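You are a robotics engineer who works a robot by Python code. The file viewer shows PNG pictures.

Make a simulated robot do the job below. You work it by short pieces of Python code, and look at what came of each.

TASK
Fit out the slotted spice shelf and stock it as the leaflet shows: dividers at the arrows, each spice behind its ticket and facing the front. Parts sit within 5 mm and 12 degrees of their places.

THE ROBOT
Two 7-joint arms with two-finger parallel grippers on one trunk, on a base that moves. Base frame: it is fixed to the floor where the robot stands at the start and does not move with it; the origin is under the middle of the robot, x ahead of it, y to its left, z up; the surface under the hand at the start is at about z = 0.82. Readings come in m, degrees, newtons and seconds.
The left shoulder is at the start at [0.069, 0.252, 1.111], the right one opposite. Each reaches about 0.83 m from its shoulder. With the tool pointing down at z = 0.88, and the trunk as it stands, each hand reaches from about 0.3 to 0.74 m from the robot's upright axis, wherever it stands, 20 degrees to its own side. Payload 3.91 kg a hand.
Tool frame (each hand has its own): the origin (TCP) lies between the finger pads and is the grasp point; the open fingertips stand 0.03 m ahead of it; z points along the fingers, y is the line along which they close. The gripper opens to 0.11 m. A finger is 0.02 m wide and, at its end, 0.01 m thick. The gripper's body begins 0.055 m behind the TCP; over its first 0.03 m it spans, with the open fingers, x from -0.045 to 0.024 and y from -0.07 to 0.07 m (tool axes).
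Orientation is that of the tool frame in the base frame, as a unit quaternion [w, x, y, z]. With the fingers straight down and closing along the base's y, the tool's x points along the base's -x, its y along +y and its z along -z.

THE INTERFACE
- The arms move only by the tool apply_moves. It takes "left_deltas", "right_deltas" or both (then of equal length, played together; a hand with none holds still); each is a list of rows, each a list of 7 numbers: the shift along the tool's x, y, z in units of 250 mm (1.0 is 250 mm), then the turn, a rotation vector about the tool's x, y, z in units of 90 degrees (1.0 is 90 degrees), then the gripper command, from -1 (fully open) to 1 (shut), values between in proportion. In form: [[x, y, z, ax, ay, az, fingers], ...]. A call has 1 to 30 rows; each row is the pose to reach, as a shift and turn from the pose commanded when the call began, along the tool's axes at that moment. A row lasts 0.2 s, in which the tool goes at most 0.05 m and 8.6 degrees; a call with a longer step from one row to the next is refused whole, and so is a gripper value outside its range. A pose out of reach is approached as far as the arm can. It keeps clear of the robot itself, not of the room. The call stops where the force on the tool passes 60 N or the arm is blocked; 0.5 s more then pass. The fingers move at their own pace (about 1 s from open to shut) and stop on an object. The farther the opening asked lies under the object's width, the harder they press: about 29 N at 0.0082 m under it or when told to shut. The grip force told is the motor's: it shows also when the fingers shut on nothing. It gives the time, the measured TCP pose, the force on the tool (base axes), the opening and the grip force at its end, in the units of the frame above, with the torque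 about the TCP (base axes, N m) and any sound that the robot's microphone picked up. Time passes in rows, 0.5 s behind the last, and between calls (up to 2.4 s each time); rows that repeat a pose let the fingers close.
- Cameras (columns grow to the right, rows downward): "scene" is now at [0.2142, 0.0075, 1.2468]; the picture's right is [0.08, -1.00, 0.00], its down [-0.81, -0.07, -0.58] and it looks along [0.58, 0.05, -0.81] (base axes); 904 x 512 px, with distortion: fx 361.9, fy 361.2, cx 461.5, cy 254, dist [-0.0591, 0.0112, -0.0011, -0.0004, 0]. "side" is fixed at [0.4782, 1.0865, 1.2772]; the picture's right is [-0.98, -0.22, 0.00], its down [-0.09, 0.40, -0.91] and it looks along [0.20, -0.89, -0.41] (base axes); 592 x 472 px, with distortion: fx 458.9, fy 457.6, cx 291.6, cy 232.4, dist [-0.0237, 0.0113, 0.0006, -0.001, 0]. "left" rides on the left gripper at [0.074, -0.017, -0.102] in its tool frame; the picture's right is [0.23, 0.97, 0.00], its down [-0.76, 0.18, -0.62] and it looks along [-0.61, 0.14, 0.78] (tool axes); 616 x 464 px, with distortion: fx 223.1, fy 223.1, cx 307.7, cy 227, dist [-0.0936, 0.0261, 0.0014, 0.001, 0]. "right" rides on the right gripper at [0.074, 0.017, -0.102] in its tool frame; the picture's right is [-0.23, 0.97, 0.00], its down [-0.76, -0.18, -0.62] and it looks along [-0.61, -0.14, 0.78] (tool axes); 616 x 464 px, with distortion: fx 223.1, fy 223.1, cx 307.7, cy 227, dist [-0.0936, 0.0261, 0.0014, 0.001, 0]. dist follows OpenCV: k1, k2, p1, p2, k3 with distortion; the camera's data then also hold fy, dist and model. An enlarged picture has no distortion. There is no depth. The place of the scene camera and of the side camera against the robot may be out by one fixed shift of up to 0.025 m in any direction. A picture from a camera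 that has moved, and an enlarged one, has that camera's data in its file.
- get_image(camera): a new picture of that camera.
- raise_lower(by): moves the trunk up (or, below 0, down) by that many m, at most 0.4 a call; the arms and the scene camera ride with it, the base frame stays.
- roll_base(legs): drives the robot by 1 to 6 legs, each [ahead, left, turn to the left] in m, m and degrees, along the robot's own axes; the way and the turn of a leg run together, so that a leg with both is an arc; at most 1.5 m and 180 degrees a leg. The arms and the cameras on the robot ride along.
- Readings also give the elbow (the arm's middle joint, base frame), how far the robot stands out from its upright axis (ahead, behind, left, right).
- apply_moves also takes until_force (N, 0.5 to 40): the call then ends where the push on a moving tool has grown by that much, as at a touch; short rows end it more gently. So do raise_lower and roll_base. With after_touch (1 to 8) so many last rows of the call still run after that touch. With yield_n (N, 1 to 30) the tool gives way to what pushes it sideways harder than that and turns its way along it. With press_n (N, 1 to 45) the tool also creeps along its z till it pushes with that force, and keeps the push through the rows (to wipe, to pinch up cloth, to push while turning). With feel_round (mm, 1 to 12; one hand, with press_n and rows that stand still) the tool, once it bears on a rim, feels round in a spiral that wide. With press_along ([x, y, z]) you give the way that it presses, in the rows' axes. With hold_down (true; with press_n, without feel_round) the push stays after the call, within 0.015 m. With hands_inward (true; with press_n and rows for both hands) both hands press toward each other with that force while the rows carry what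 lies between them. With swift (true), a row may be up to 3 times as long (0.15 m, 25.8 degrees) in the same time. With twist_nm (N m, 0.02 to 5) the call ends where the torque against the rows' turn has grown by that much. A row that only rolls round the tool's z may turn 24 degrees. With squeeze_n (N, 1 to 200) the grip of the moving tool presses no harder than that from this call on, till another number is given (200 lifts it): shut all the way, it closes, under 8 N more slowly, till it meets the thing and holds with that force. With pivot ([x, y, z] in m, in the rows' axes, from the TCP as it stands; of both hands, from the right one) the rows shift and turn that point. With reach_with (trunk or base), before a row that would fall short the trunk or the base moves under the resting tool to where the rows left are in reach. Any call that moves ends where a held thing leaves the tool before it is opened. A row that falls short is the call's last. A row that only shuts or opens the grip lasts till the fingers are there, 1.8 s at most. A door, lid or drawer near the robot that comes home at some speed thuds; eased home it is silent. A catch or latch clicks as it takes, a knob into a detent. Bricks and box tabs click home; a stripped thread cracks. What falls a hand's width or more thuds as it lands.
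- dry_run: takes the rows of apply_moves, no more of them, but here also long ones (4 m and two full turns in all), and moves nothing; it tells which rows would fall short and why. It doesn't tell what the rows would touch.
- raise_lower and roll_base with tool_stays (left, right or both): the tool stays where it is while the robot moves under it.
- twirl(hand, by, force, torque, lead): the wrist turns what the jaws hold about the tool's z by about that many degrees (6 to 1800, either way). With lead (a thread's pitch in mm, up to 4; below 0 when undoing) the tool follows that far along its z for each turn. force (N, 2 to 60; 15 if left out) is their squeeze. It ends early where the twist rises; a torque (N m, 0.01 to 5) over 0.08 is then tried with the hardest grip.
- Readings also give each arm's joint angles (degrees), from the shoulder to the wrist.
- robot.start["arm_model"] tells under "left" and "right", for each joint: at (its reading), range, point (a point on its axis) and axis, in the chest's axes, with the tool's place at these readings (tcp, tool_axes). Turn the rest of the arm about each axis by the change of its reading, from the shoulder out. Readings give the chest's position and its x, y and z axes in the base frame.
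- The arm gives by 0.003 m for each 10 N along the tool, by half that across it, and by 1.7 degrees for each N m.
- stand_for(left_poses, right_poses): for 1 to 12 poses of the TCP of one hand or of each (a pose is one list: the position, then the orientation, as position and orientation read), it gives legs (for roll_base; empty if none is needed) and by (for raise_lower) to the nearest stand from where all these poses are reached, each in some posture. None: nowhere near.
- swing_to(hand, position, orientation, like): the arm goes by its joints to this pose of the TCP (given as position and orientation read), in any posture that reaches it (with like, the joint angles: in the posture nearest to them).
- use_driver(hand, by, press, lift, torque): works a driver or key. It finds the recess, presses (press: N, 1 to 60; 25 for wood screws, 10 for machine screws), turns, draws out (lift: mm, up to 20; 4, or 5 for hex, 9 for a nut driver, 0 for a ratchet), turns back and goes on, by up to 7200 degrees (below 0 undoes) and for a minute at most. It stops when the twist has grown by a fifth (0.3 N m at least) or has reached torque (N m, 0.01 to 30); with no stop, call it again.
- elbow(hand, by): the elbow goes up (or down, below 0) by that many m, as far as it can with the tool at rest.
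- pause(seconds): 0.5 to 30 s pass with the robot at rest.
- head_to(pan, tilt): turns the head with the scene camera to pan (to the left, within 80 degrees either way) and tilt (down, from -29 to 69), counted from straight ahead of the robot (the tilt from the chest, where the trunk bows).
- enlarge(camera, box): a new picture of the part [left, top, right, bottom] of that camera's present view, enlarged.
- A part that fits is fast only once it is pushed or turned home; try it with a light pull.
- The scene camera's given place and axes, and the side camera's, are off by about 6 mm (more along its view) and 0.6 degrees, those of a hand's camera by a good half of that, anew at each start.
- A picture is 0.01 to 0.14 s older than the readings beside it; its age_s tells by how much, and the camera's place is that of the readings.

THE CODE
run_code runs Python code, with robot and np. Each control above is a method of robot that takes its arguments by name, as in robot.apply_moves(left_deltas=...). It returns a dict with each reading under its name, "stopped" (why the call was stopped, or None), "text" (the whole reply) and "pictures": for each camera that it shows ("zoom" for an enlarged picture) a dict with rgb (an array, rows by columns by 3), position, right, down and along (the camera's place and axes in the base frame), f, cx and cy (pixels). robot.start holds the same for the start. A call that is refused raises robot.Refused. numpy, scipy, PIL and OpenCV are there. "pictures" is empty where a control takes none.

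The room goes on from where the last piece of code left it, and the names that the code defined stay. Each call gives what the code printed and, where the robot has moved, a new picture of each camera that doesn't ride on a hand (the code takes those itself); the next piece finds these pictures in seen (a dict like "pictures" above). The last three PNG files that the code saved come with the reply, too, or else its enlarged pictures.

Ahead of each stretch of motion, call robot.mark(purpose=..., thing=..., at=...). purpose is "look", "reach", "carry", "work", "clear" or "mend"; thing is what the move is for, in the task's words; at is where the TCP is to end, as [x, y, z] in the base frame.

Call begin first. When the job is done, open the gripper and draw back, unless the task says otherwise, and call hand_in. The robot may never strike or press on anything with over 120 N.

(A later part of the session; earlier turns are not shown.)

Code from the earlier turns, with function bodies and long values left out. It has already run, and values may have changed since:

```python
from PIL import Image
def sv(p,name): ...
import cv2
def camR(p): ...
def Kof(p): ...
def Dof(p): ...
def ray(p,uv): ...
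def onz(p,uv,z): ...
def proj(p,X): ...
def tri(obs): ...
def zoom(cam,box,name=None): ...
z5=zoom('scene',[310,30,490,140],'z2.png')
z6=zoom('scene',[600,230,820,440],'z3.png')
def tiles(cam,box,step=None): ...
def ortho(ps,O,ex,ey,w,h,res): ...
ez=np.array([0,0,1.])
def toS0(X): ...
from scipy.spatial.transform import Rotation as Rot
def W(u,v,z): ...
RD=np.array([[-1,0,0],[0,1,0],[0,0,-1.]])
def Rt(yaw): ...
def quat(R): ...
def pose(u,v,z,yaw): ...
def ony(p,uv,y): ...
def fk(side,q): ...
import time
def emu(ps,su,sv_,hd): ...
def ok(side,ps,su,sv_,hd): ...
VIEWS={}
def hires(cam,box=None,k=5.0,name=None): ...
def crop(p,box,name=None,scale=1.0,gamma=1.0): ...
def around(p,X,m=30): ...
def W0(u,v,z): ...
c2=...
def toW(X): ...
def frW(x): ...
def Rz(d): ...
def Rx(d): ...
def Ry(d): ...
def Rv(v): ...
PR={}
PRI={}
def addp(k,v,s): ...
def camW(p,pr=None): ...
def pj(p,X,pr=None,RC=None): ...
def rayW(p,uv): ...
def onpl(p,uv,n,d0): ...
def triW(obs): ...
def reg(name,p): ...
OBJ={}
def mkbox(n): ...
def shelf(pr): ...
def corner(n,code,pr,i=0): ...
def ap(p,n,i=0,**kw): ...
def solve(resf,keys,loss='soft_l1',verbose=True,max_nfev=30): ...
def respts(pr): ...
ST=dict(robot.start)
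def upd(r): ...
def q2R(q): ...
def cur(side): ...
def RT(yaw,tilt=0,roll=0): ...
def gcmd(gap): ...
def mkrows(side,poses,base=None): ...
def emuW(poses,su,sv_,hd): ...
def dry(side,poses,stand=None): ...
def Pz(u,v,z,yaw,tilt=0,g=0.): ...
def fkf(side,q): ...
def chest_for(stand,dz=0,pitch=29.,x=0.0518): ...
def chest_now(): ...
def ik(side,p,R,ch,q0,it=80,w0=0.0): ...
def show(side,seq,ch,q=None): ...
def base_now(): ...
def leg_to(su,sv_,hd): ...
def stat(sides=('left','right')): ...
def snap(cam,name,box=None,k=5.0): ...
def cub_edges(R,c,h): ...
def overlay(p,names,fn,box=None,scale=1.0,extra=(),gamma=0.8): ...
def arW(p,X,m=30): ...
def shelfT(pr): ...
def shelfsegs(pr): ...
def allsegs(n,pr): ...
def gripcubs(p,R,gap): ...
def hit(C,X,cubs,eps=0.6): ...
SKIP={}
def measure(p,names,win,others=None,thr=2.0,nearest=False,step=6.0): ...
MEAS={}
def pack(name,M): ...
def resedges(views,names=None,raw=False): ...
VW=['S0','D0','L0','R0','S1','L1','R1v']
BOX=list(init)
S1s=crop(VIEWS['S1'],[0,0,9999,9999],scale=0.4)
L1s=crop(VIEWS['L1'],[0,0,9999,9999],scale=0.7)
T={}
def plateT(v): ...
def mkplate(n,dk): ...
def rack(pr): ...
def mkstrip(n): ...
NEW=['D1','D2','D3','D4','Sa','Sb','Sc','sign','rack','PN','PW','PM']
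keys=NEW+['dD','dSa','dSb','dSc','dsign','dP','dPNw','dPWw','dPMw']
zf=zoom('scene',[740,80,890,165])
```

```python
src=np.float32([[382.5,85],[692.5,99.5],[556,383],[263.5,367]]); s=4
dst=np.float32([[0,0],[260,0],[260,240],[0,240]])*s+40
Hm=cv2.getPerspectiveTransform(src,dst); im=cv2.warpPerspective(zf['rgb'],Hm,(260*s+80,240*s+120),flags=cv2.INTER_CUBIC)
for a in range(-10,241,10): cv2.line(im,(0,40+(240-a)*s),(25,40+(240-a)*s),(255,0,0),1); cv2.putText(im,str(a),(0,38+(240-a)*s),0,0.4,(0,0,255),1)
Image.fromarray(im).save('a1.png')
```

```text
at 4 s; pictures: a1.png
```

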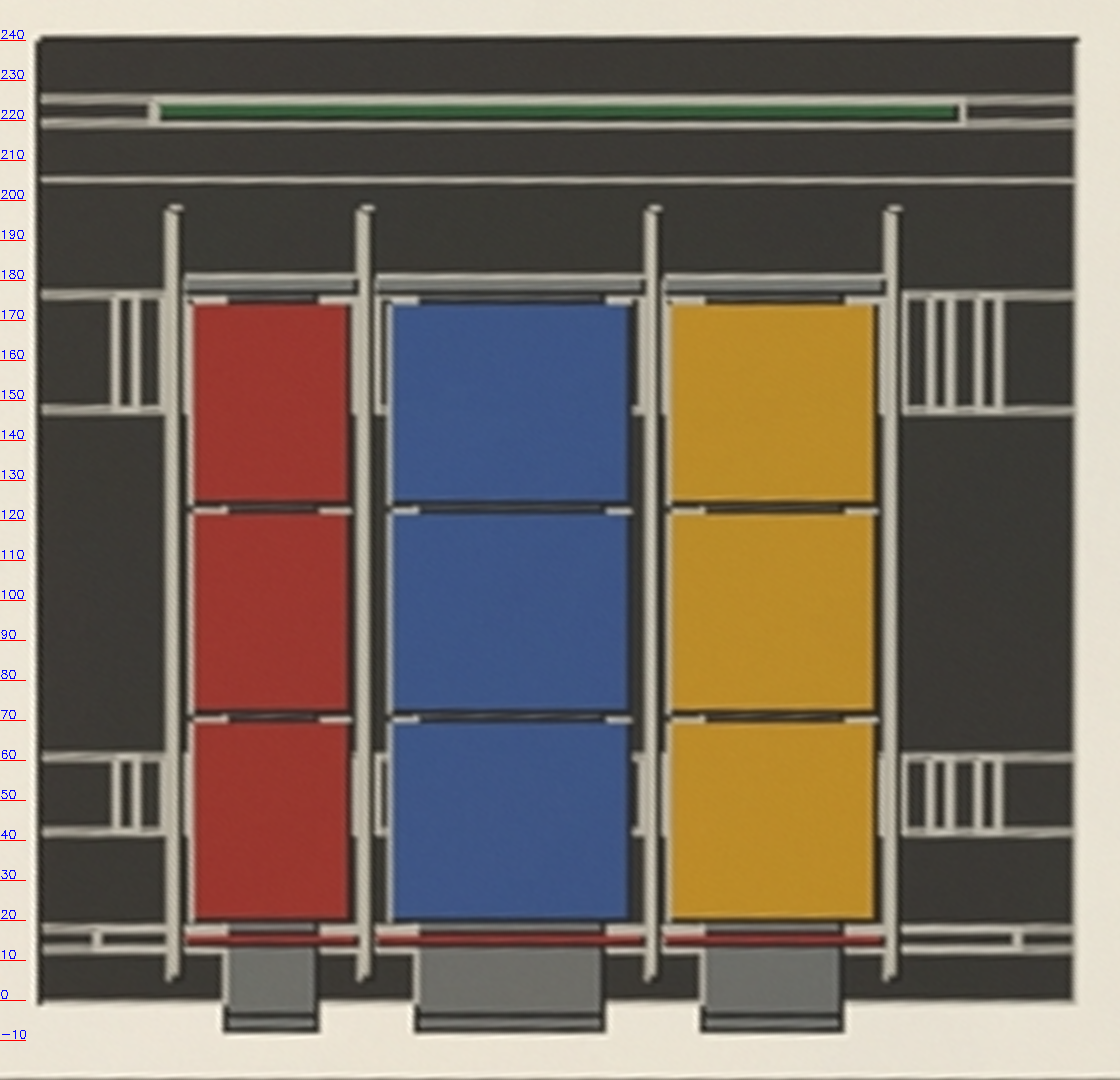

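```python
g1=hires('scene',[500,0,904,180],3); g1['name']='S1'; sv(g1,'a1.png')
g2=hires('right',[0,150,616,464],2); g2['name']='R1v'; sv(g2,'a2.png')
g3=hires('side',[150,0,420,120],4); g3['name']='D0'; sv(g3,'a3.png')
print(g1['rgb'].shape,g2['rgb'].shape,g3['rgb'].shape)
```

```text
(602, 1329, 3) (683, 1340, 3) (487, 1087, 3)
at 4 s; pictures: a1.png, a2.png, a3.png
```

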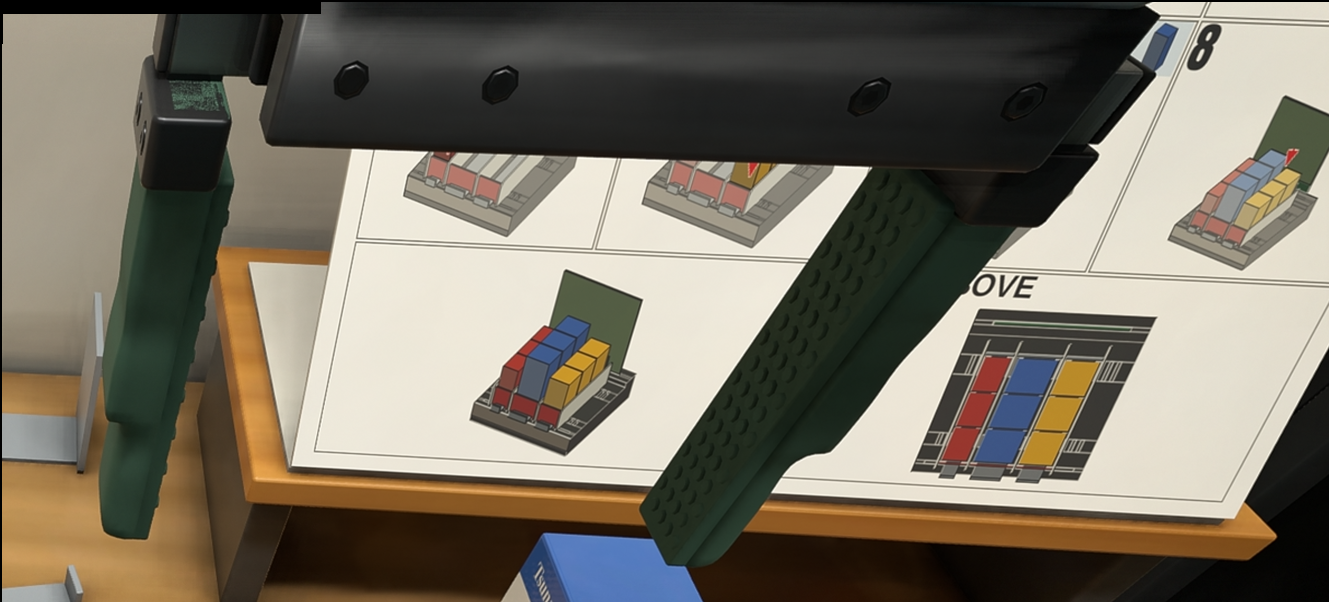

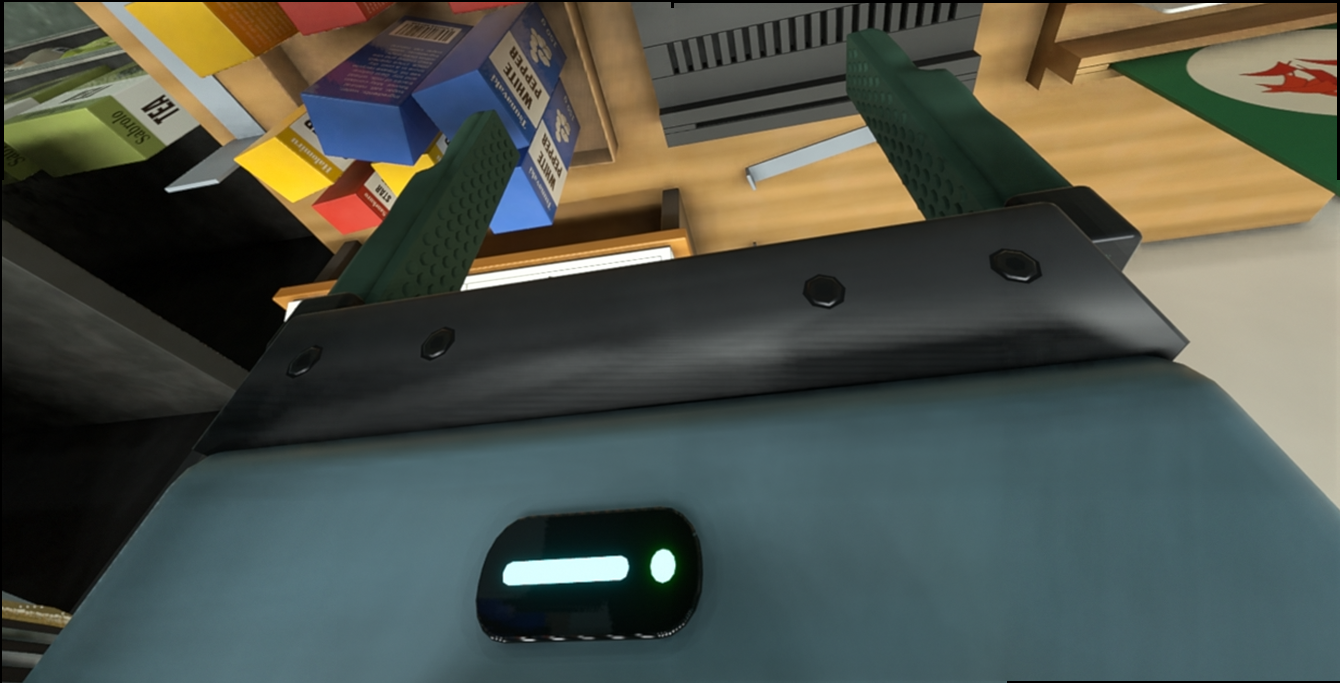

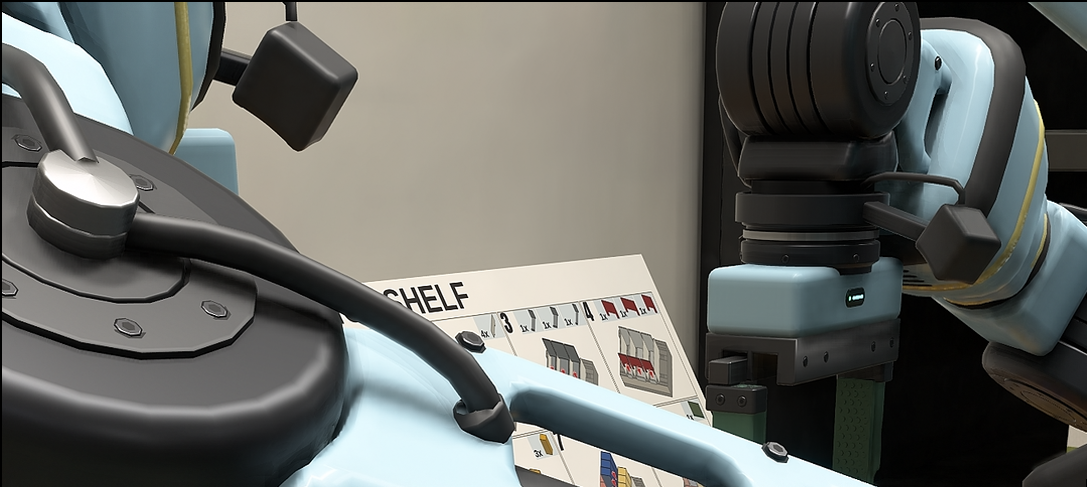

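```python
p,R=cur('right')
def inT(X): return np.round((X-p)@R,1)
for k,o in {'screw1':[(g1,(351,80)),(g2,(1016,265)),(g3,(805,360))],'screw2':[(g1,(499,85)),(g2,(824,291)),(g3,(826,358))],'screw3':[(g1,(869,97)),(g2,(437,343)),(g3,(874,348))],'screw4':[(g1,(1025,102)),(g2,(304,361)),(g3,(887,346))],
 'hous+y':[(g1,(268,145)),(g2,(1055,204)),(g3,(795,384))],'hous-y':[(g1,(1040,171)),(g2,(293,317)),(g3,(897,364))],'housTop-y':[(g1,(1158,14)),(g2,(195,450))],
 'tip-y inner +x':[(g1,(673,565)),(g2,(493,112))],'tip-y inner -x':[(g1,(641,507)),(g2,(520,156))],'tip+y inner +x':[(g1,(148,538)),(g2,(848,38))]}.items():
    X,e=triW(o); print(k,inT(X),np.abs(e).max())
n=R[:,1]
print('side profile at y=+50',inT(onpl(g3,[(707,335),(795,338),(707,272),(790,276)],n,p@n+50)))
print('y=0',inT(onpl(g3,[(718,60),(920,60),(736,205),(880,205),(916,245),(1000,245),(975,283),(950,205)],n,p@n+5)))
n=R[:,0]
print('finger outline at x=10',inT(onpl(g1,[(103,530),(100,480),(110,422),(103,400),(120,250),(137,180),(143,188),(140,70),(155,15)],n,p@n+6)))
```

```text
screw1 [ 23.1  47.5 -67.3] 2.0
screw2 [ 22.8  26.8 -66.8] 1.6
screw3 [ 22.6 -23.9 -66.6] 2.7
screw4 [ 19.  -48.1 -65.1] 5.1
hous+y [ 22.8  56.5 -58.4] 3.4
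hous-y [ 20.2 -56.3 -56.5] 6.9
housTop-y [ 21.8 -53.4 -77.2] 0.4
tip-y inner +x [  7.9 -56.   27.7] 1.9
tip-y inner -x [-10.2 -54.4  26.6] 1.4
tip+y inner +x [ 8.6 57.2 26.7] 1.7
side profile at y=+50 [[ -26.3   50.   -76. ]
 [  18.7   50.   -77. ]
 [ -27.    50.  -103. ]
 [  14.9   50.  -102.8]]
y=0 [[ -49.7    5.  -190.7]
 [  49.8    5.  -188.6]
 [ -38.1    5.  -129.4]
 [  35.1    5.  -130.6]
 [  53.7    5.  -114.4]
 [  92.9    5.  -115.4]
 [  82.8    5.   -99.5]
 [  68.4    5.  -131.1]]
finger outline at x=10 [[  6.   66.5  27.7]
 [  6.   69.2  14.6]
 [  6.   69.4   0.6]
 [  6.   71.6  -4.3]
 [  6.   73.3 -33.7]
 [  6.   72.5 -45.3]
 [  6.   71.3 -44.1]
 [  6.   75.  -61.4]
 [  6.   74.1 -68.6]]
at 4 s; pictures: none, as the robot has not moved
```

```python
def state(side):
    p,R=cur(side); e=Rot.from_matrix(R@RD.T).as_euler('ZYX',degrees=True)
    # R = Rz(yaw) RD Ry(tilt) Rx(roll)  ->  R RD^T = Rz(yaw) Ry(tilt) Rx(-roll)
    yaw=e[0]; ref=YAW[side]; yaw+=360*np.round((ref-yaw)/360)
    return np.array([*p,yaw,e[1],-e[2],GAP[side]])
YAW={'left':0.,'right':0.}; GAP={'left':110.,'right':110.}
def s2p(s): return (s[:3],RT(s[3],s[4],s[5]),gcmd(s[6]))
def wp(pos,yaw,gap,r=0,v=45,tilt=0,roll=0): return dict(s=np.array([*pos,yaw,tilt,roll,gap],float),r=r,v=v)
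def plan(side,wps,start=None,acc=16.,wmax=8.0,n=None):
    S=[state(side) if start is None else start]+[w['s'] for w in wps]; V=[w['v'] for w in wps]; Rr=[0]+[w['r'] for w in wps]
    def ln(a,b): return max(np.linalg.norm((b-a)[:3]),np.linalg.norm((b-a)[3:6])*45/wmax,1e-6)
    L=[ln(S[i],S[i+1]) for i in range(len(V))]; pts=[S[0]];vs=[V[0]]
    for i in range(len(V)):
        f0=min(Rr[i]/L[i],0.5 if Rr[i+1]>0 and i+1<len(V) else 0.95); f1=min(Rr[i+1]/L[i],0.5 if Rr[i]>0 else 0.95) if i+1<len(V) else 0
        a=S[i]+f0*(S[i+1]-S[i]); b=S[i+1]-f1*(S[i+1]-S[i])
        for t in np.linspace(0,1,max(2,int(ln(a,b)/1.0)))[1:]: pts.append(a+t*(b-a));vs.append(V[i])
        if f1>0:
            g0=min(Rr[i+1]/L[i+1],0.5 if Rr[i+2]>0 and i+2<len(V) else 0.95); c=S[i+1]+g0*(S[i+2]-S[i+1])
            for t in np.linspace(0,1,max(3,int(ln(b,S[i+1])+ln(S[i+1],c))))[1:]: pts.append((1-t)**2*b+2*t*(1-t)*S[i+1]+t*t*c);vs.append(V[i]+(V[i+1]-V[i])*t)
        elif i+1<len(V):
            d0=(S[i+1]-S[i])[:3];d1=(S[i+2]-S[i+1])[:3]
            if d0@d1<0.9*np.linalg.norm(d0)*np.linalg.norm(d1): vs[-1]=min(vs[-1],3.)
    pts=np.array(pts);ds=np.array([ln(pts[i],pts[i+1]) for i in range(len(pts)-1)]);v=np.array(vs,float)
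    v[0]=min(v[0],4);v[-1]=min(v[-1],3)
    for i in range(1,len(v)): v[i]=min(v[i],np.sqrt(v[i-1]**2+2*acc*ds[i-1]))
    for i in range(len(v)-2,-1,-1): v[i]=min(v[i],np.sqrt(v[i+1]**2+2*acc*ds[i]))
    tt=np.r_[0,np.cumsum(ds/((v[1:]+v[:-1])/2))]; n=max(n or 1,int(np.ceil(tt[-1])))
    ts=np.linspace(0,tt[-1],n+1)[1:]
    return np.stack([np.interp(ts,tt,pts[:,k]) for k in range(7)],1)
def boxpts(c,h,st=6.):
    ax=[np.linspace(-x,x,max(2,int(np.ceil(2*x/st))+1)) for x in h]; g=np.stack(np.meshgrid(*ax,indexing='ij'),-1).reshape(-1,3)
    return g[(np.abs(g)>np.array(h)-1e-6).any(1)]+np.array(c,float)
def handpts(side,gap):
    sy=-17 if side=='left' else 17; d={}
    d['finger']=np.concatenate([boxpts([0,s*(gap/2+t/2),z],[w,t/2,hz],4) for s in(-1,1) for t,z,hz,w in((11,25,5,10),(13.5,10,10,11),(17.5,-22,22,13),(19,-56,12,13))])
    th=np.linspace(0,2*np.pi,24,endpoint=False); cyl=lambda r,zs:np.array([[r*np.cos(a),r*np.sin(a),z] for a in th for z in zs])
    d['body']=np.concatenate([boxpts([0,0,-81],[25,57,26]),boxpts([-35,0,-85],[11,25,22]),cyl(39,[-110,-125,-140]),cyl(56,[-155,-170,-190,-210,-230])])
    d['cam']=boxpts([74,sy,-115],[21,19,18]); return d
STATIC={'table':[(np.eye(3),np.array([245,0,-20.]),np.array([305,612,22.6]))],'wall':[(np.eye(3),np.array([600,0,200.]),np.array([48,1000,600]))],
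'riser':[(np.eye(3),np.array([427,-368,50.]),np.array([108,229,50]))],'leaflet':[(Ry(29.7),np.array([397,-366,234.]),np.array([4,212,150]))],
'store':[(np.eye(3),np.array([300,-1000,100.]),np.array([230,278,500]))]}
def dist(X,cb):
    R,c,h=cb; q=np.abs((X-c)@R)-h; return np.linalg.norm(np.maximum(q,0),axis=1)+np.minimum(q.max(1),0)
GONE=set()
def check(side,path,held=None,ignore=(),lim=25,sub=3,arm=True):
    full=np.concatenate([np.linspace(a,b,sub,endpoint=False) for a,b in zip(path[:-1],path[1:])]+[path[-1:]])
    obs={n:OBJ[n](PR) for n in OBJ if n not in GONE and n not in ignore}; obs.update({k:v for k,v in STATIC.items() if k not in ignore}); res={}
    q=np.array(ST[side+'_joint angles']);ch=chest_now()
    for i,s in enumerate(full):
        R=RT(*s[3:6]); d=handpts(side,max(s[6],held[1] if held else 0))
        if held: d['held']=held[0]
        d={k:(s[:3]+v@R.T,0) for k,v in d.items()}
        if arm and i%sub==0:
            q,e,pts=ik(side,s[:3],R,ch,q,it=25); d['arm']=(np.linspace(pts[3],pts[5],12),58)
        for k,(X,rad) in d.items():
            for n,cbs in obs.items():
                m=min(dist(X,cb).min() for cb in cbs)-rad
                if m<lim and m<res.get((k,n),(99,))[0]: res[(k,n)]=(round(float(m),1),round(i/sub+1,1))
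    print('  rows',len(path),'clear:',dict(sorted(res.items(),key=lambda x:x[1])))
def go(paths,purpose,thing,extra=None,**kw):
    kws={}
    for side,path in paths.items():
        kws[side+'_deltas']=mkrows(side,[s2p(s) for s in path])
    side=list(paths)[0]
    if purpose: robot.mark(purpose=purpose,thing=thing,at=[float(x) for x in frW(paths[side][-1][:3])])
    r=upd(robot.apply_moves(**kws,**kw))
    for side,path in paths.items(): YAW[side]=path[-1][3];GAP[side]=path[-1][6]
    stat(list(paths))
    snd=[l for l in r['text'].split('\n') if any(w in l.lower() for w in('sound','heard','short','click','thud'))]
    if snd: print(snd)
    return r
def dryp(paths):
    print('  dry:',robot.dry_run(**{s+'_deltas':mkrows(s,[s2p(x) for x in p]) for s,p in paths.items()})['text'])
def platebase(n,z):
    R,o=plateT(PR[n]); return o+R[:,2]*(z-o[2])/R[2,2]
for n in ('D1','D2','D3','D4','Sa','Sb','Sc'): print(n,platebase(n,14))
b=platebase('D1',14); yD=90+PR['D1'][3]
pl=plan('left',[wp([b[0]+5,b[1],190],yD,24,r=70),wp([b[0],b[1],130],yD,24)])
pm=PR['PM']; pr_=plan('right',[wp([pm[0]-20,pm[1]+60,270],-90+pm[3],40,r=120),wp([pm[0],pm[1],150],-90+pm[3],26)])
n=max(len(pl),len(pr_)); pl=plan('left',[wp([b[0]+5,b[1],190],yD,24,r=70),wp([b[0],b[1],130],yD,24)],n=n)
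check('left',pl,lim=40);check('right',pr_,lim=40); dryp({'left':pl,'right':pr_}); print(np.round(pl,0)); print(np.round(pr_,0))
```

```text
D1 [ 53.7039 333.8087  14.    ]
D2 [102.5416 333.1888  14.    ]
D3 [150.3964 332.635   14.    ]
D4 [197.8919 332.2051  14.    ]
Sa [  6.6955 419.308   14.    ]
Sb [  6.6157 334.5785  14.    ]
Sc [  5.5992 259.3518  14.    ]
  rows 16 clear: {('finger', 'D1'): (25.1, 16.0), ('finger', 'D2'): (36.2, 16.0), ('finger', 'Sb'): (37.7, 16.0)}
  rows 16 clear: {('finger', 'PM'): (39.4, 16.0)}
  dry: every row is in reach
[[124. 308. 350.   2.   0.   0. 108.]
 [121. 309. 343.   6.   0.   0. 104.]
 [116. 311. 331.  12.   0.   0.  98.]
 [111. 313. 318.  20.   0.   0.  91.]
 [105. 315. 305.  27.   0.   0.  85.]
 [100. 317. 292.  34.   0.   0.  78.]
 [ 95. 320. 279.  41.   0.   0.  71.]
 [ 89. 322. 266.  48.   0.   0.  64.]
 [ 84. 324. 253.  55.   0.   0.  57.]
 [ 79. 326. 239.  62.   0.   0.  50.]
 [ 73. 328. 226.  70.   0.   0.  43.]
 [ 68. 330. 213.  77.   0.   0.  36.]
 [ 62. 332. 194.  84.   0.   0.  29.]
 [ 57. 334. 161.  89.   0.   0.  25.]
 [ 54. 334. 139.  89.   0.   0.  24.]
 [ 54. 334. 130.  89.   0.   0.  24.]]
[[  80. -109.  294.   -2.    0.    0.  108.]
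 [  84. -132.  292.   -7.    0.    0.  105.]
 [  90. -166.  290.  -15.    0.    0.   99.]
 [  96. -202.  288.  -23.    0.    0.   93.]
 [ 103. -238.  286.  -31.    0.    0.   86.]
 [ 109. -274.  284.  -39.    0.    0.   80.]
 [ 116. -311.  282.  -47.    0.    0.   74.]
 [ 122. -347.  280.  -55.    0.    0.   68.]
 [ 128. -383.  278.  -63.    0.    0.   62.]
 [ 135. -419.  275.  -71.    0.    0.   56.]
 [ 142. -459.  267.  -79.    0.    0.   49.]
 [ 151. -498.  247.  -85.    0.    0.   42.]
 [ 159. -530.  217.  -89.    0.    0.   35.]
 [ 165. -554.  183.  -91.    0.    0.   30.]
 [ 170. -567.  160.  -91.    0.    0.   27.]
 [ 171. -571.  150.  -91.    0.    0.   26.]]
at 4 s; pictures: scene, side
```

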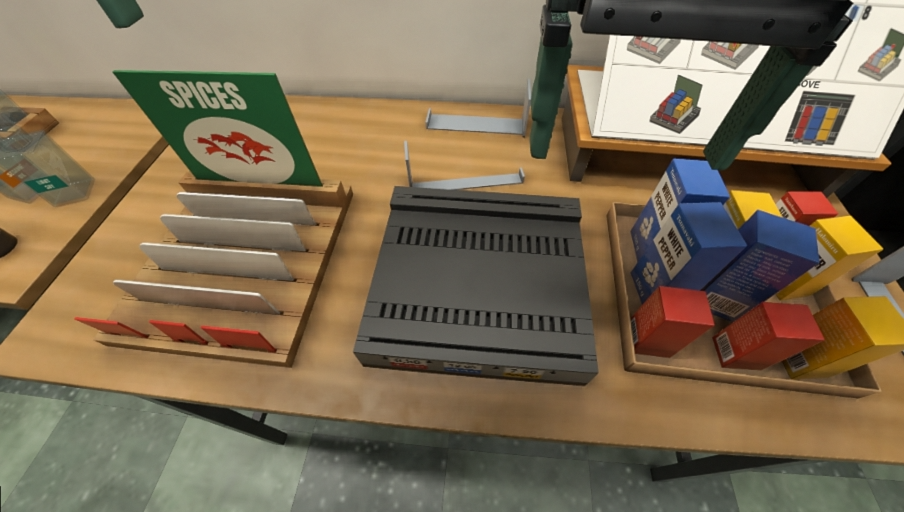

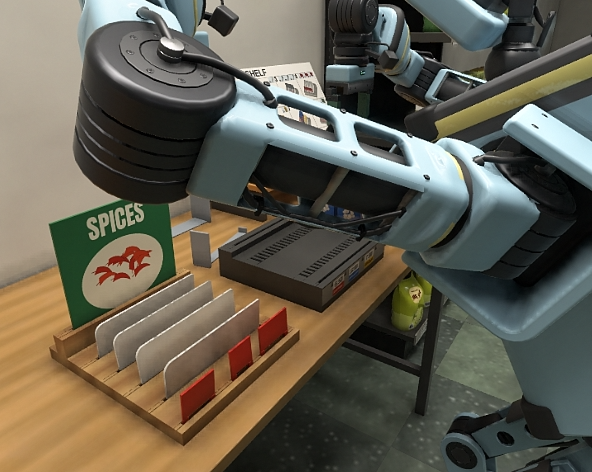

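```python
r=go({'left':pl,'right':pr_},'reach','divider 1'); print(pl[-1],pr_[-1]); print(ST['chest position'],ST['left_elbow'],toW(ST['right_elbow']))
snap('left','L2',[0,0,616,290],4); snap('right','R2v',[0,0,616,290],4)
overlay(VIEWS['L2'],['D1','D2','D3','D4','Sb','Sc','shelf','sign'],'a1.png',scale=0.6); overlay(VIEWS['R2v'],BOX+['PM'],'a2.png',scale=0.6);
```

```text
t 8.3 stopped None base [-339.8    2.9    0.4]
left [ 52.5 333.  129.1] yaw 89.49 zaxis [ 0.19 -0.13] gap 24.5 grip 0.0 F [-0.3 -0.1 -0.4] T [0.01 0.06 0.02] q [ 135   73 -103  128  -85   89  -36]
right [ 172.2 -572.2  150.1] yaw -90.67 zaxis [-0.04 -0.25] gap 26.4 grip 0.0 F [0.1 1.2 0.1] T [0.01 0.01 0.02] q [129  71 -96  73  92 -95  93]
[ 53.7039 333.8087 130.      89.3982   0.       0.      24.    ] [ 171.1665 -571.4123  150.      -90.8668    0.        0.       26.    ]
[0.2576, 0.3922, 1.1213] [0.5976, 0.8632, 1.1397] [-137.0341 -551.3818  313.7   ]
at 8 s; pictures: scene, side, a1.png, a2.png
```

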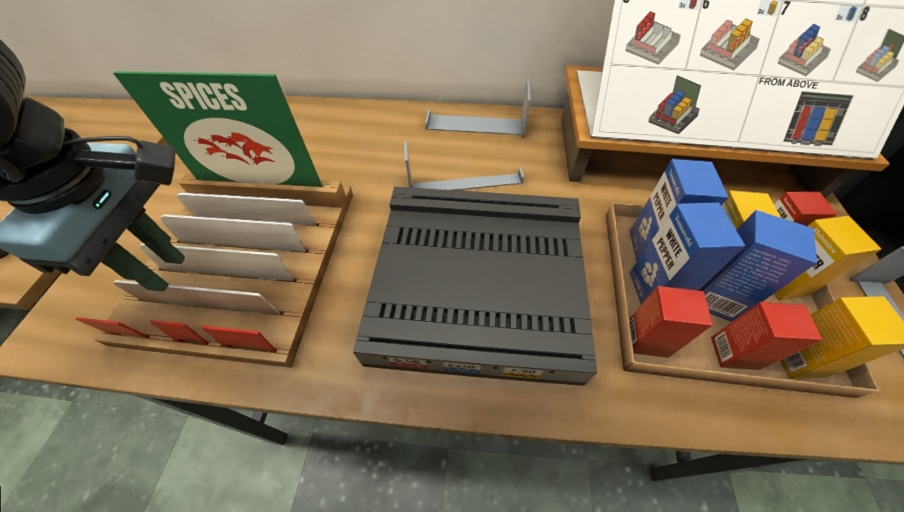

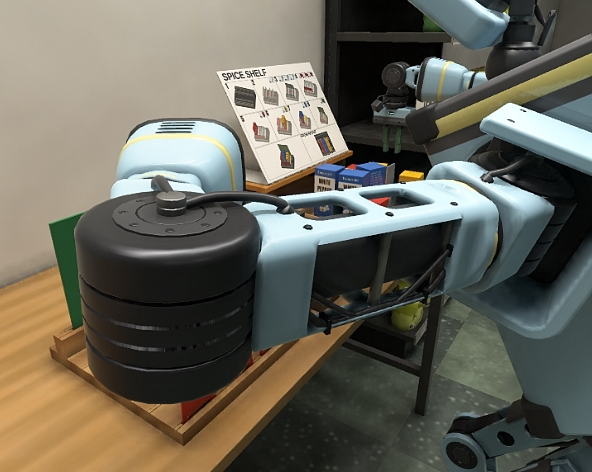

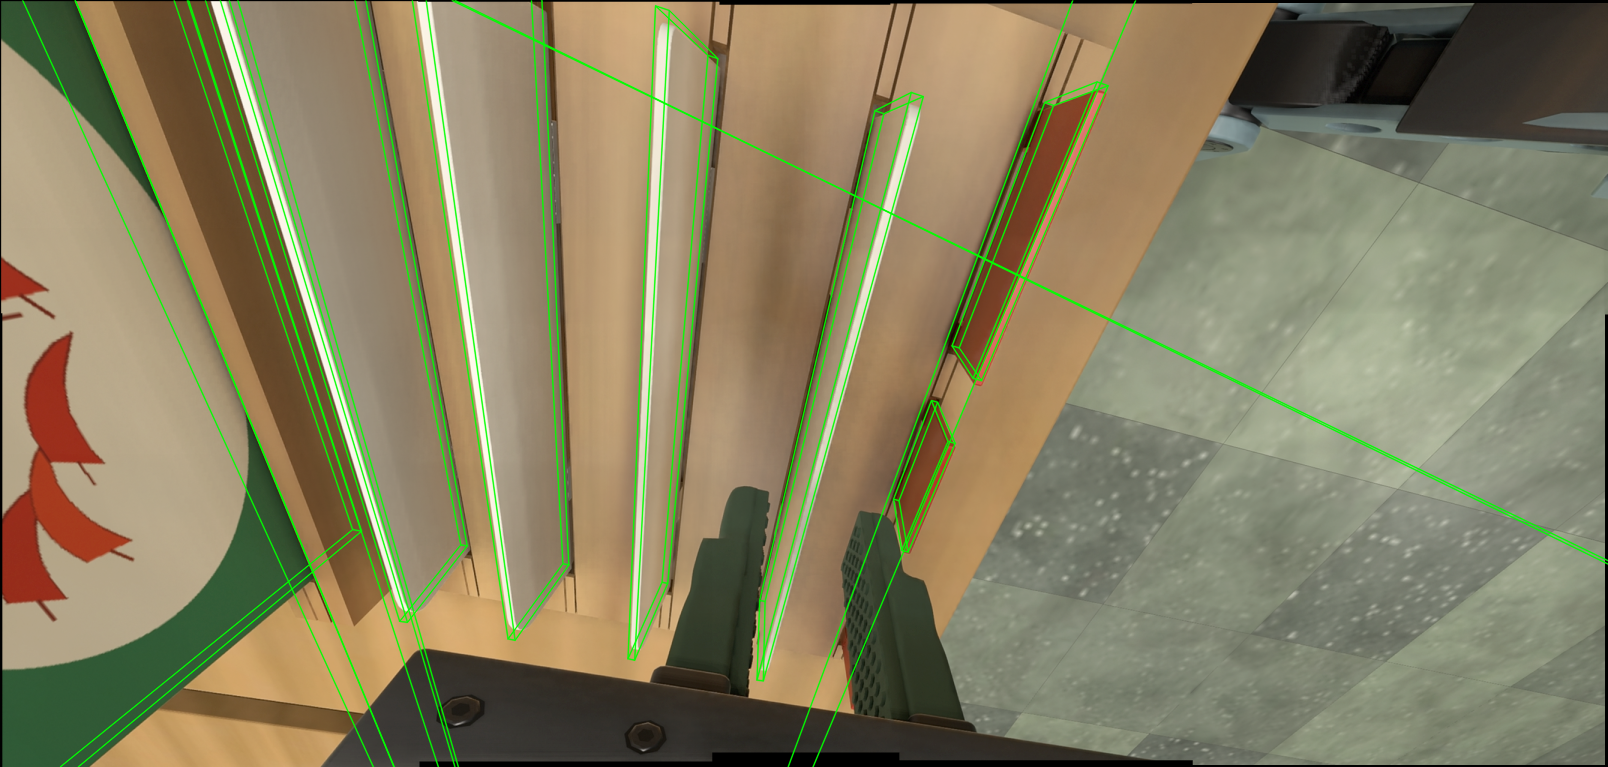

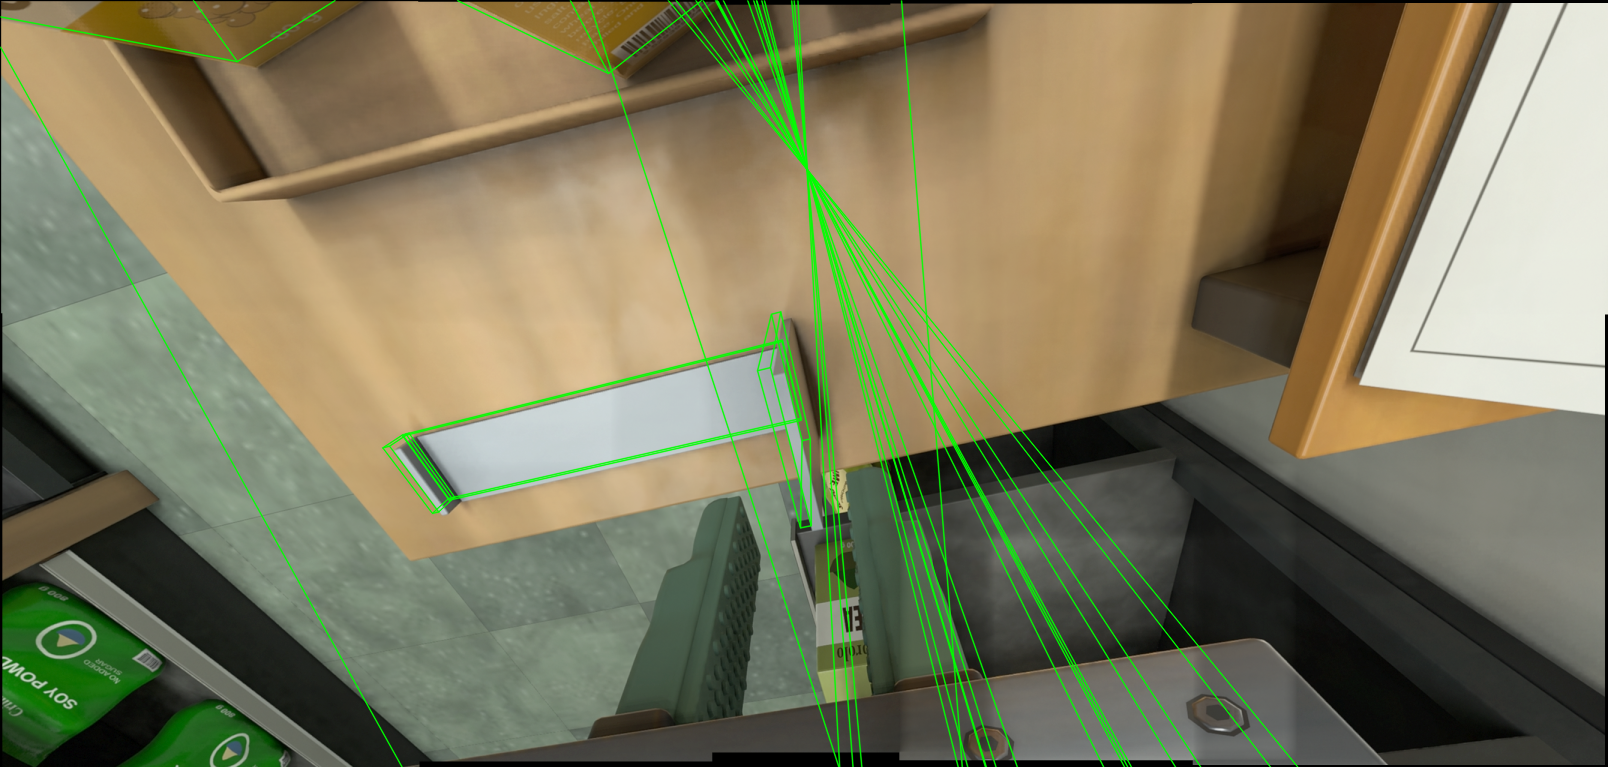

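```python
def overlay(p,names,fn,box=None,scale=1.0,extra=(),gamma=0.8,col=(0,255,0)):
    q=crop(p,box if box is not None else [0,0,p['rgb'].shape[1],p['rgb'].shape[0]],scale=scale,gamma=gamma); im=np.ascontiguousarray(q['rgb'].copy())
    segs=[e for n in names for cb in OBJ[n](PR) for e in cub_edges(*cb)]+list(extra); R,C=camW(q)
    for a,b in segs:
        a=np.array(a,float);b=np.array(b,float);da,db=(a-C)@R[:,2],(b-C)@R[:,2]
        if max(da,db)<20: continue
        if da<20: a=a+(b-a)*(20-da)/(db-da)
        if db<20: b=b+(a-b)*(20-db)/(da-db)
        uv=pj(q,[a,b])
        if np.abs(uv).max()<1e5: cv2.line(im,tuple((uv[0]*16).astype(int).tolist()),tuple((uv[1]*16).astype(int).tolist()),col,1,cv2.LINE_AA,4)
    Image.fromarray(im).save(fn); return q
def align(vn,names,wins=(5,2.5,1.2),guess=None):
    k='v_'+vn; keep=PRI[k][1].copy(); PRI[k][1][:]=[4,4,4,.15,.15,.15]
    if guess is not None: PR[k][:3]=guess
    MEAS[vn]={}
    for w in wins:
        MEAS[vn]={}; pack(vn,measure(VIEWS[vn],names,w,nearest=w<1.3)); solve(resedges([vn]),[k],loss='cauchy',verbose=0,max_nfev=8)
    MEAS[vn]={}; pack(vn,measure(VIEWS[vn],names,0.8,nearest=True))
    x=resedges([vn],raw=True)(PR); print(vn,'offset',np.round(PR[k],2),'n',len(x),'med',np.round(np.median(np.abs(x)),2)); PRI[k][1][:]=keep
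align('L2',['D1','D2','D3','D4','Sb','Sc','sign'],wins=(1.5,1.2)); align('R2v',['PM','Y1','Y2'],guess=[-4.5,2,0],wins=(3,2,1.2))
VW+=['L2','R2v']
def gfit(verbose=1):
    ks=[k for k in PR if k!='rack' and (not k.startswith('v_') or k[2:] in VW) and k not in FIXED]
    solve(resedges(VW),ks,loss='cauchy',verbose=0,max_nfev=8)
    if verbose:
        for k in ks:
            if k.startswith(('c_','v_')) or k in('shift','z0','shelf','dS','slots') or verbose>1: print(k,np.round(PR[k],2))
        print({vn:round(float(np.median(np.abs(resedges([vn],raw=True)(PR)))),2) for vn in VW})
FIXED=set()
t=time.time(); gfit(2); print(time.time()-t)
```

```text
L2 offset [ 0.59 -1.22  0.41 -0.09  0.   -0.13] n 205 med 0.52
R2v offset [-3.77  1.58  0.04  0.17  0.04 -0.01] n 143 med 0.65
c_scene [ 4.39  4.57 -2.86 -0.12  0.33  0.27]
c_side [ 5.72 -2.53  2.66  0.09  0.05  0.36]
c_left [-0.34 -2.15 -6.58 -0.06 -0.02 -0.13]
c_right [ 1.4   0.71  4.3  -0.04  0.07 -0.22]
shift [  7.09 -10.03  -0.56]
z0 [1.54]
v_S0 [ 0.19 -0.12 -0.02 -0.    0.   -0.01]
v_D0 [-0. -0.  0.  0. -0. -0.]
v_L0 [ 0.12 -0.54 -0.16 -0.02  0.01 -0.01]
v_R0 [ 0.07 -0.08  0.13 -0.02 -0.01 -0.02]
dR [39.23 49.32 94.35]
dY [ 51.32  49.49 109.41]
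dB [ 59.19  49.43 139.37]
trayz [4.15]
R1 [  59.41 -219.3    86.5 ]
R2 [  49.08 -328.21   89.59]
R3 [ 223.88 -434.27  -85.4 ]
Y1 [  47.88 -407.14   95.26]
Y2 [ 159.03 -434.94  -77.2 ]
Y3 [ 193.45 -338.29  -90.78]
B1 [ 133.02 -244.16  -83.08]
B2 [ 204.99 -254.71  -90.47]
B3 [ 124.77 -321.85  157.97]
shelf [ 0.24 -6.1  -0.48]
dS [260.28 240.39  49.9  205.36  61.77]
v_S1 [-0.16  0.15  0.01  0.    0.    0.01]
v_L1 [ 0.34  0.33  0.31 -0.01 -0.06  0.05]
v_R1v [ 0.06  0.52  0.03  0.04 -0.05  0.04]
slots [ 12.01   2.9   42.42  61.92 147.48 177.09  13.23  19.05 219.09 223.66]
dD [191.97   2.84  54.52]
D1 [ 49.71 333.91  75.09  -0.46  -2.75   0.02]
D2 [104.94 333.46  75.21  -0.48   3.03  -0.03]
D3 [153.02 332.94  75.15  -0.46   3.18   0.02]
D4 [193.9  332.78  75.1   -0.57  -3.    -0.08]
dSa [55.11  2.67 46.74]
Sa [  2.79 419.54  67.24  -0.42  -2.79   0.06]
dSb [43.84  2.51 40.93]
Sb [  8.29 334.74  67.18  -0.78   2.96  -0.19]
dSc [66.86  2.74 41.06]
Sc [  7.62 259.24  67.26  -0.51   2.78   0.03]
dsign [200.19   3.86 205.  ]
sign [242.51 332.16 224.49  -0.51  -0.82   0.01]
dP [  3.94  79.84 184.3    2.57   3.52  15.37]
PN [299.27 113.07   0.   102.33]
dPNw [43.36 22.99]
PW [484.19 -74.1    0.   -90.5 ]
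dPWw [67.38 47.15]
PM [ 172.81 -573.48   -0.     -0.72]
dPMw [55.61 34.49]
v_L2 [-0.2  -0.3  -0.15 -0.04  0.02 -0.04]
v_R2v [-0.39  0.08 -0.16  0.04  0.02 -0.  ]
{'S0': 0.22, 'D0': 0.23, 'L0': 0.3, 'R0': 0.33, 'S1': 0.27, 'L1': 0.2, 'R1v': 0.26, 'L2': 0.46, 'R2v': 0.54}
24.521560192108154
at 8 s; pictures: none, as the robot has not moved
```

```python
PRI['dS'][0][:]=[260,240,50,205,62];PRI['dS'][1][:]=[.05,.05,.3,.3,.3];PRI['slots'][0][0]=12;PRI['slots'][1][0]=0.003
gfit(0); print(PR['shelf'],PR['z0'],PR['c_left'])
def shW(a,b,z):
    R,o=shelfT(PR); return o+R@[a,b,z]
def withclose(path,gap=0.,n=1):
    e=path[-1].copy(); e[6]=gap; return np.vstack([path]+[e]*n)
def heldpts(n,s):
    R=RT(*s[3:6]); return np.concatenate([((c+boxpts([0,0,0],h,6)@Rc.T)-s[:3])@R for Rc,c,h in OBJ[n](PR)])
DIVPTS=np.concatenate([boxpts([0,0,31],[96,1.5,27.5]),boxpts([0,0,66],[75,1.5,8])])
b=platebase('D1',14); ys=PR['shelf'][2]; zg=PR['D1'][2]+4
p1=withclose(plan('left',[wp([b[0]-0.5,b[1],zg],90+ys,20,v=25)]))
check('left',p1[:-1],lim=15)
r=go({'left':p1},'reach','divider 1')
```

```text
[ 0.2694 -6.212  -0.478 ] [1.7191] [-0.4701 -2.324  -6.5445 -0.0535 -0.0155 -0.1229]
  rows 4 clear: {('finger', 'D1'): (6.1, 4.0)}
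t 9.9 stopped None base [-339.7    3.     0.4]
left [ 52.8 333.3  80.1] yaw 89.49 zaxis [ 0.19 -0.13] gap 1.8 grip 28.7 F [ 1.5  0.2 -1.2] T [-0.01 -0.16 -0.03] q [ 129   73 -105  128  -92   83  -36]
at 10 s; pictures: scene, side
```

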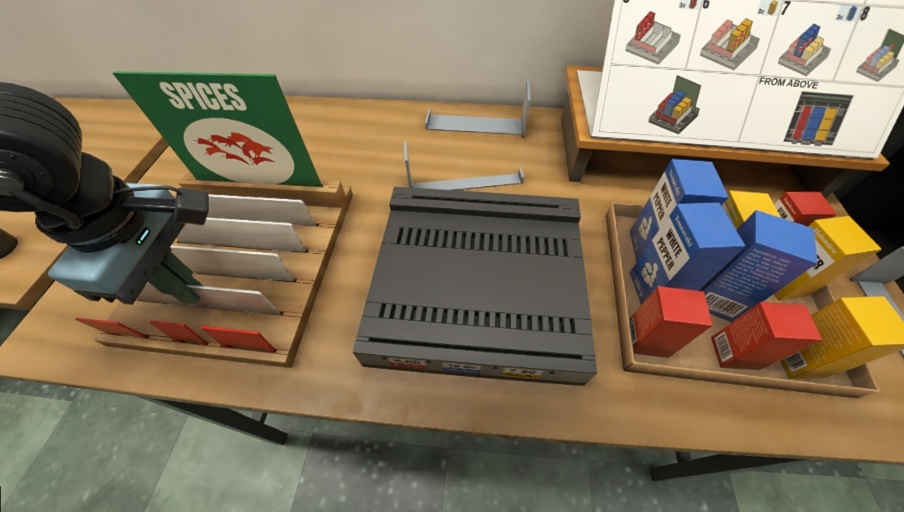

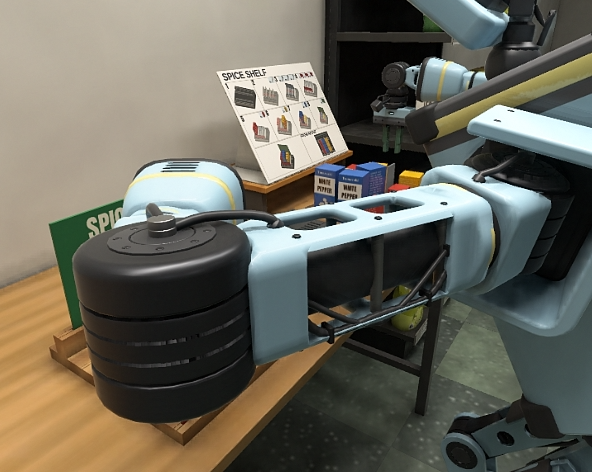

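```python
GONE.add('D1'); s0=state('left'); print(s0)
def divcarry(bslot,zh,via_z=175,a=102):
    s=state('left'); t=shW(a,bslot,0)
    return plan('left',[wp([s[0],s[1],s[2]+30],s[3],0,r=12,v=14),wp([s[0],s[1]-10,via_z],s[3],0,r=45),wp([t[0],t[1]+40,via_z],180+ys,0,r=50),wp([t[0],t[1],via_z-10],180+ys,0,r=25),wp([t[0],t[1],zh],180+ys,0,v=25)])
p2=divcarry(-84,138); check('left',p2[3:],held=(DIVPTS,3),lim=25); dryp({'left':p2}); print(np.round(p2))
```

```text
[ 52.7973 333.2805  80.1     89.4883   0.1279   0.1902   0.    ]
  rows 15 clear: {('held', 'shelf'): (12.4, 15.0)}
  dry: every row is in reach
[[ 53. 333.  90.  89.   0.   0.   0.]
 [ 53. 333. 105.  89.   0.   0.   0.]
 [ 53. 330. 132.  89.   0.   0.   0.]
 [ 54. 315. 168.  92.   0.   0.   0.]
 [ 58. 282. 175.  99.   0.   0.   0.]
 [ 62. 250. 175. 107.   0.   0.   0.]
 [ 66. 218. 175. 115.   0.   0.   0.]
 [ 71. 187. 175. 122.   0.   0.   0.]
 [ 75. 155. 175. 130.   0.   0.   0.]
 [ 79. 123. 175. 138.   0.   0.   0.]
 [ 83.  91. 175. 145.   0.   0.   0.]
 [ 87.  59. 175. 153.   0.   0.   0.]
 [ 91.  27. 175. 161.   0.   0.   0.]
 [ 95.  -4. 175. 168.   0.   0.   0.]
 [100. -39. 174. 176.   0.   0.   0.]
 [102. -77. 168. 180.   0.   0.   0.]
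 [102. -90. 148. 180.   0.   0.   0.]
 [102. -91. 138. 180.   0.   0.   0.]]
at 10 s; pictures: scene, side
```

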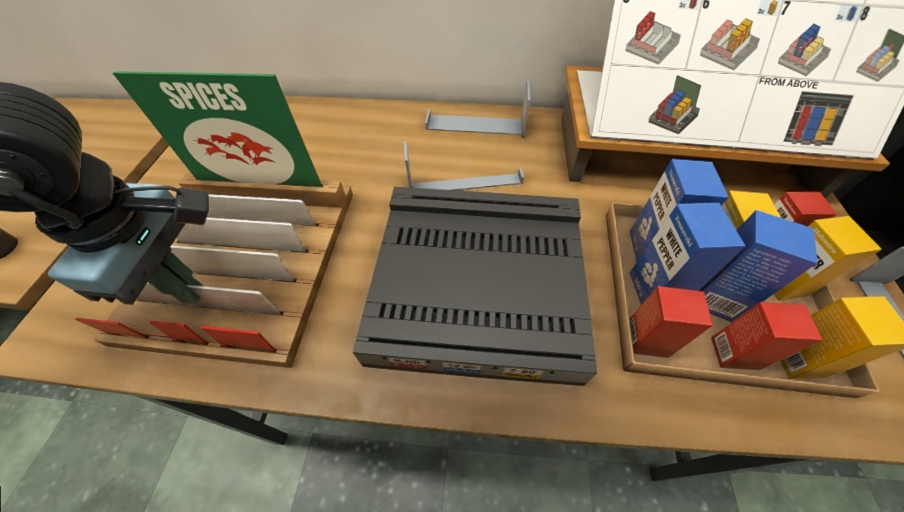

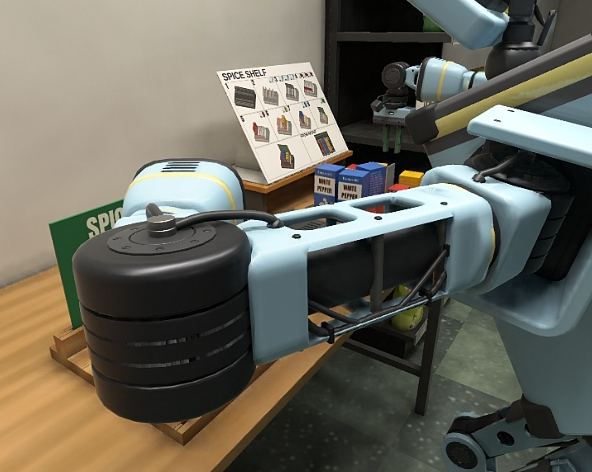

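```python
r=go({'left':p2},'carry','divider 1'); print(p2[-1])
def scenebox(X,m=8):
    sp=robot.get_image(camera='scene')['pictures']['scene']; uv=proj(sp,frW(np.array(X,float)-PR['shift']))
    return [uv[:,0].min()-m,uv[:,1].min()-m,uv[:,0].max()+m,uv[:,1].max()+m]
SHC=[shW(a,b,z) for a in(0,240) for b in(-130,130) for z in(0,62)]
snap('left','L3',[150,0,520,280],4); snap('scene','S3',scenebox(SHC),5.5)
overlay(VIEWS['L3'],['shelf'],'a1.png',scale=0.7); overlay(VIEWS['S3'],[],'a2.png',box=arW(VIEWS['S3'],[shW(0,-40,50),shW(0,-130,50),shW(200,-40,140),shW(200,-130,140)]));
```

```text
t 14.0 stopped None base [-339.8    2.9    0.4]
left [101.4 -91.8 136. ] yaw 179.65 zaxis [-0.46  0.61] gap 1.8 grip 28.5 F [ 0.3  0.6 -0.3] T [0.01 0.   0.01] q [ 136   -4 -104   84  -70   78   84]
[101.5651 -91.06   138.     179.522    0.       0.       0.    ]
at 14 s; pictures: scene, side, a1.png, a2.png
```

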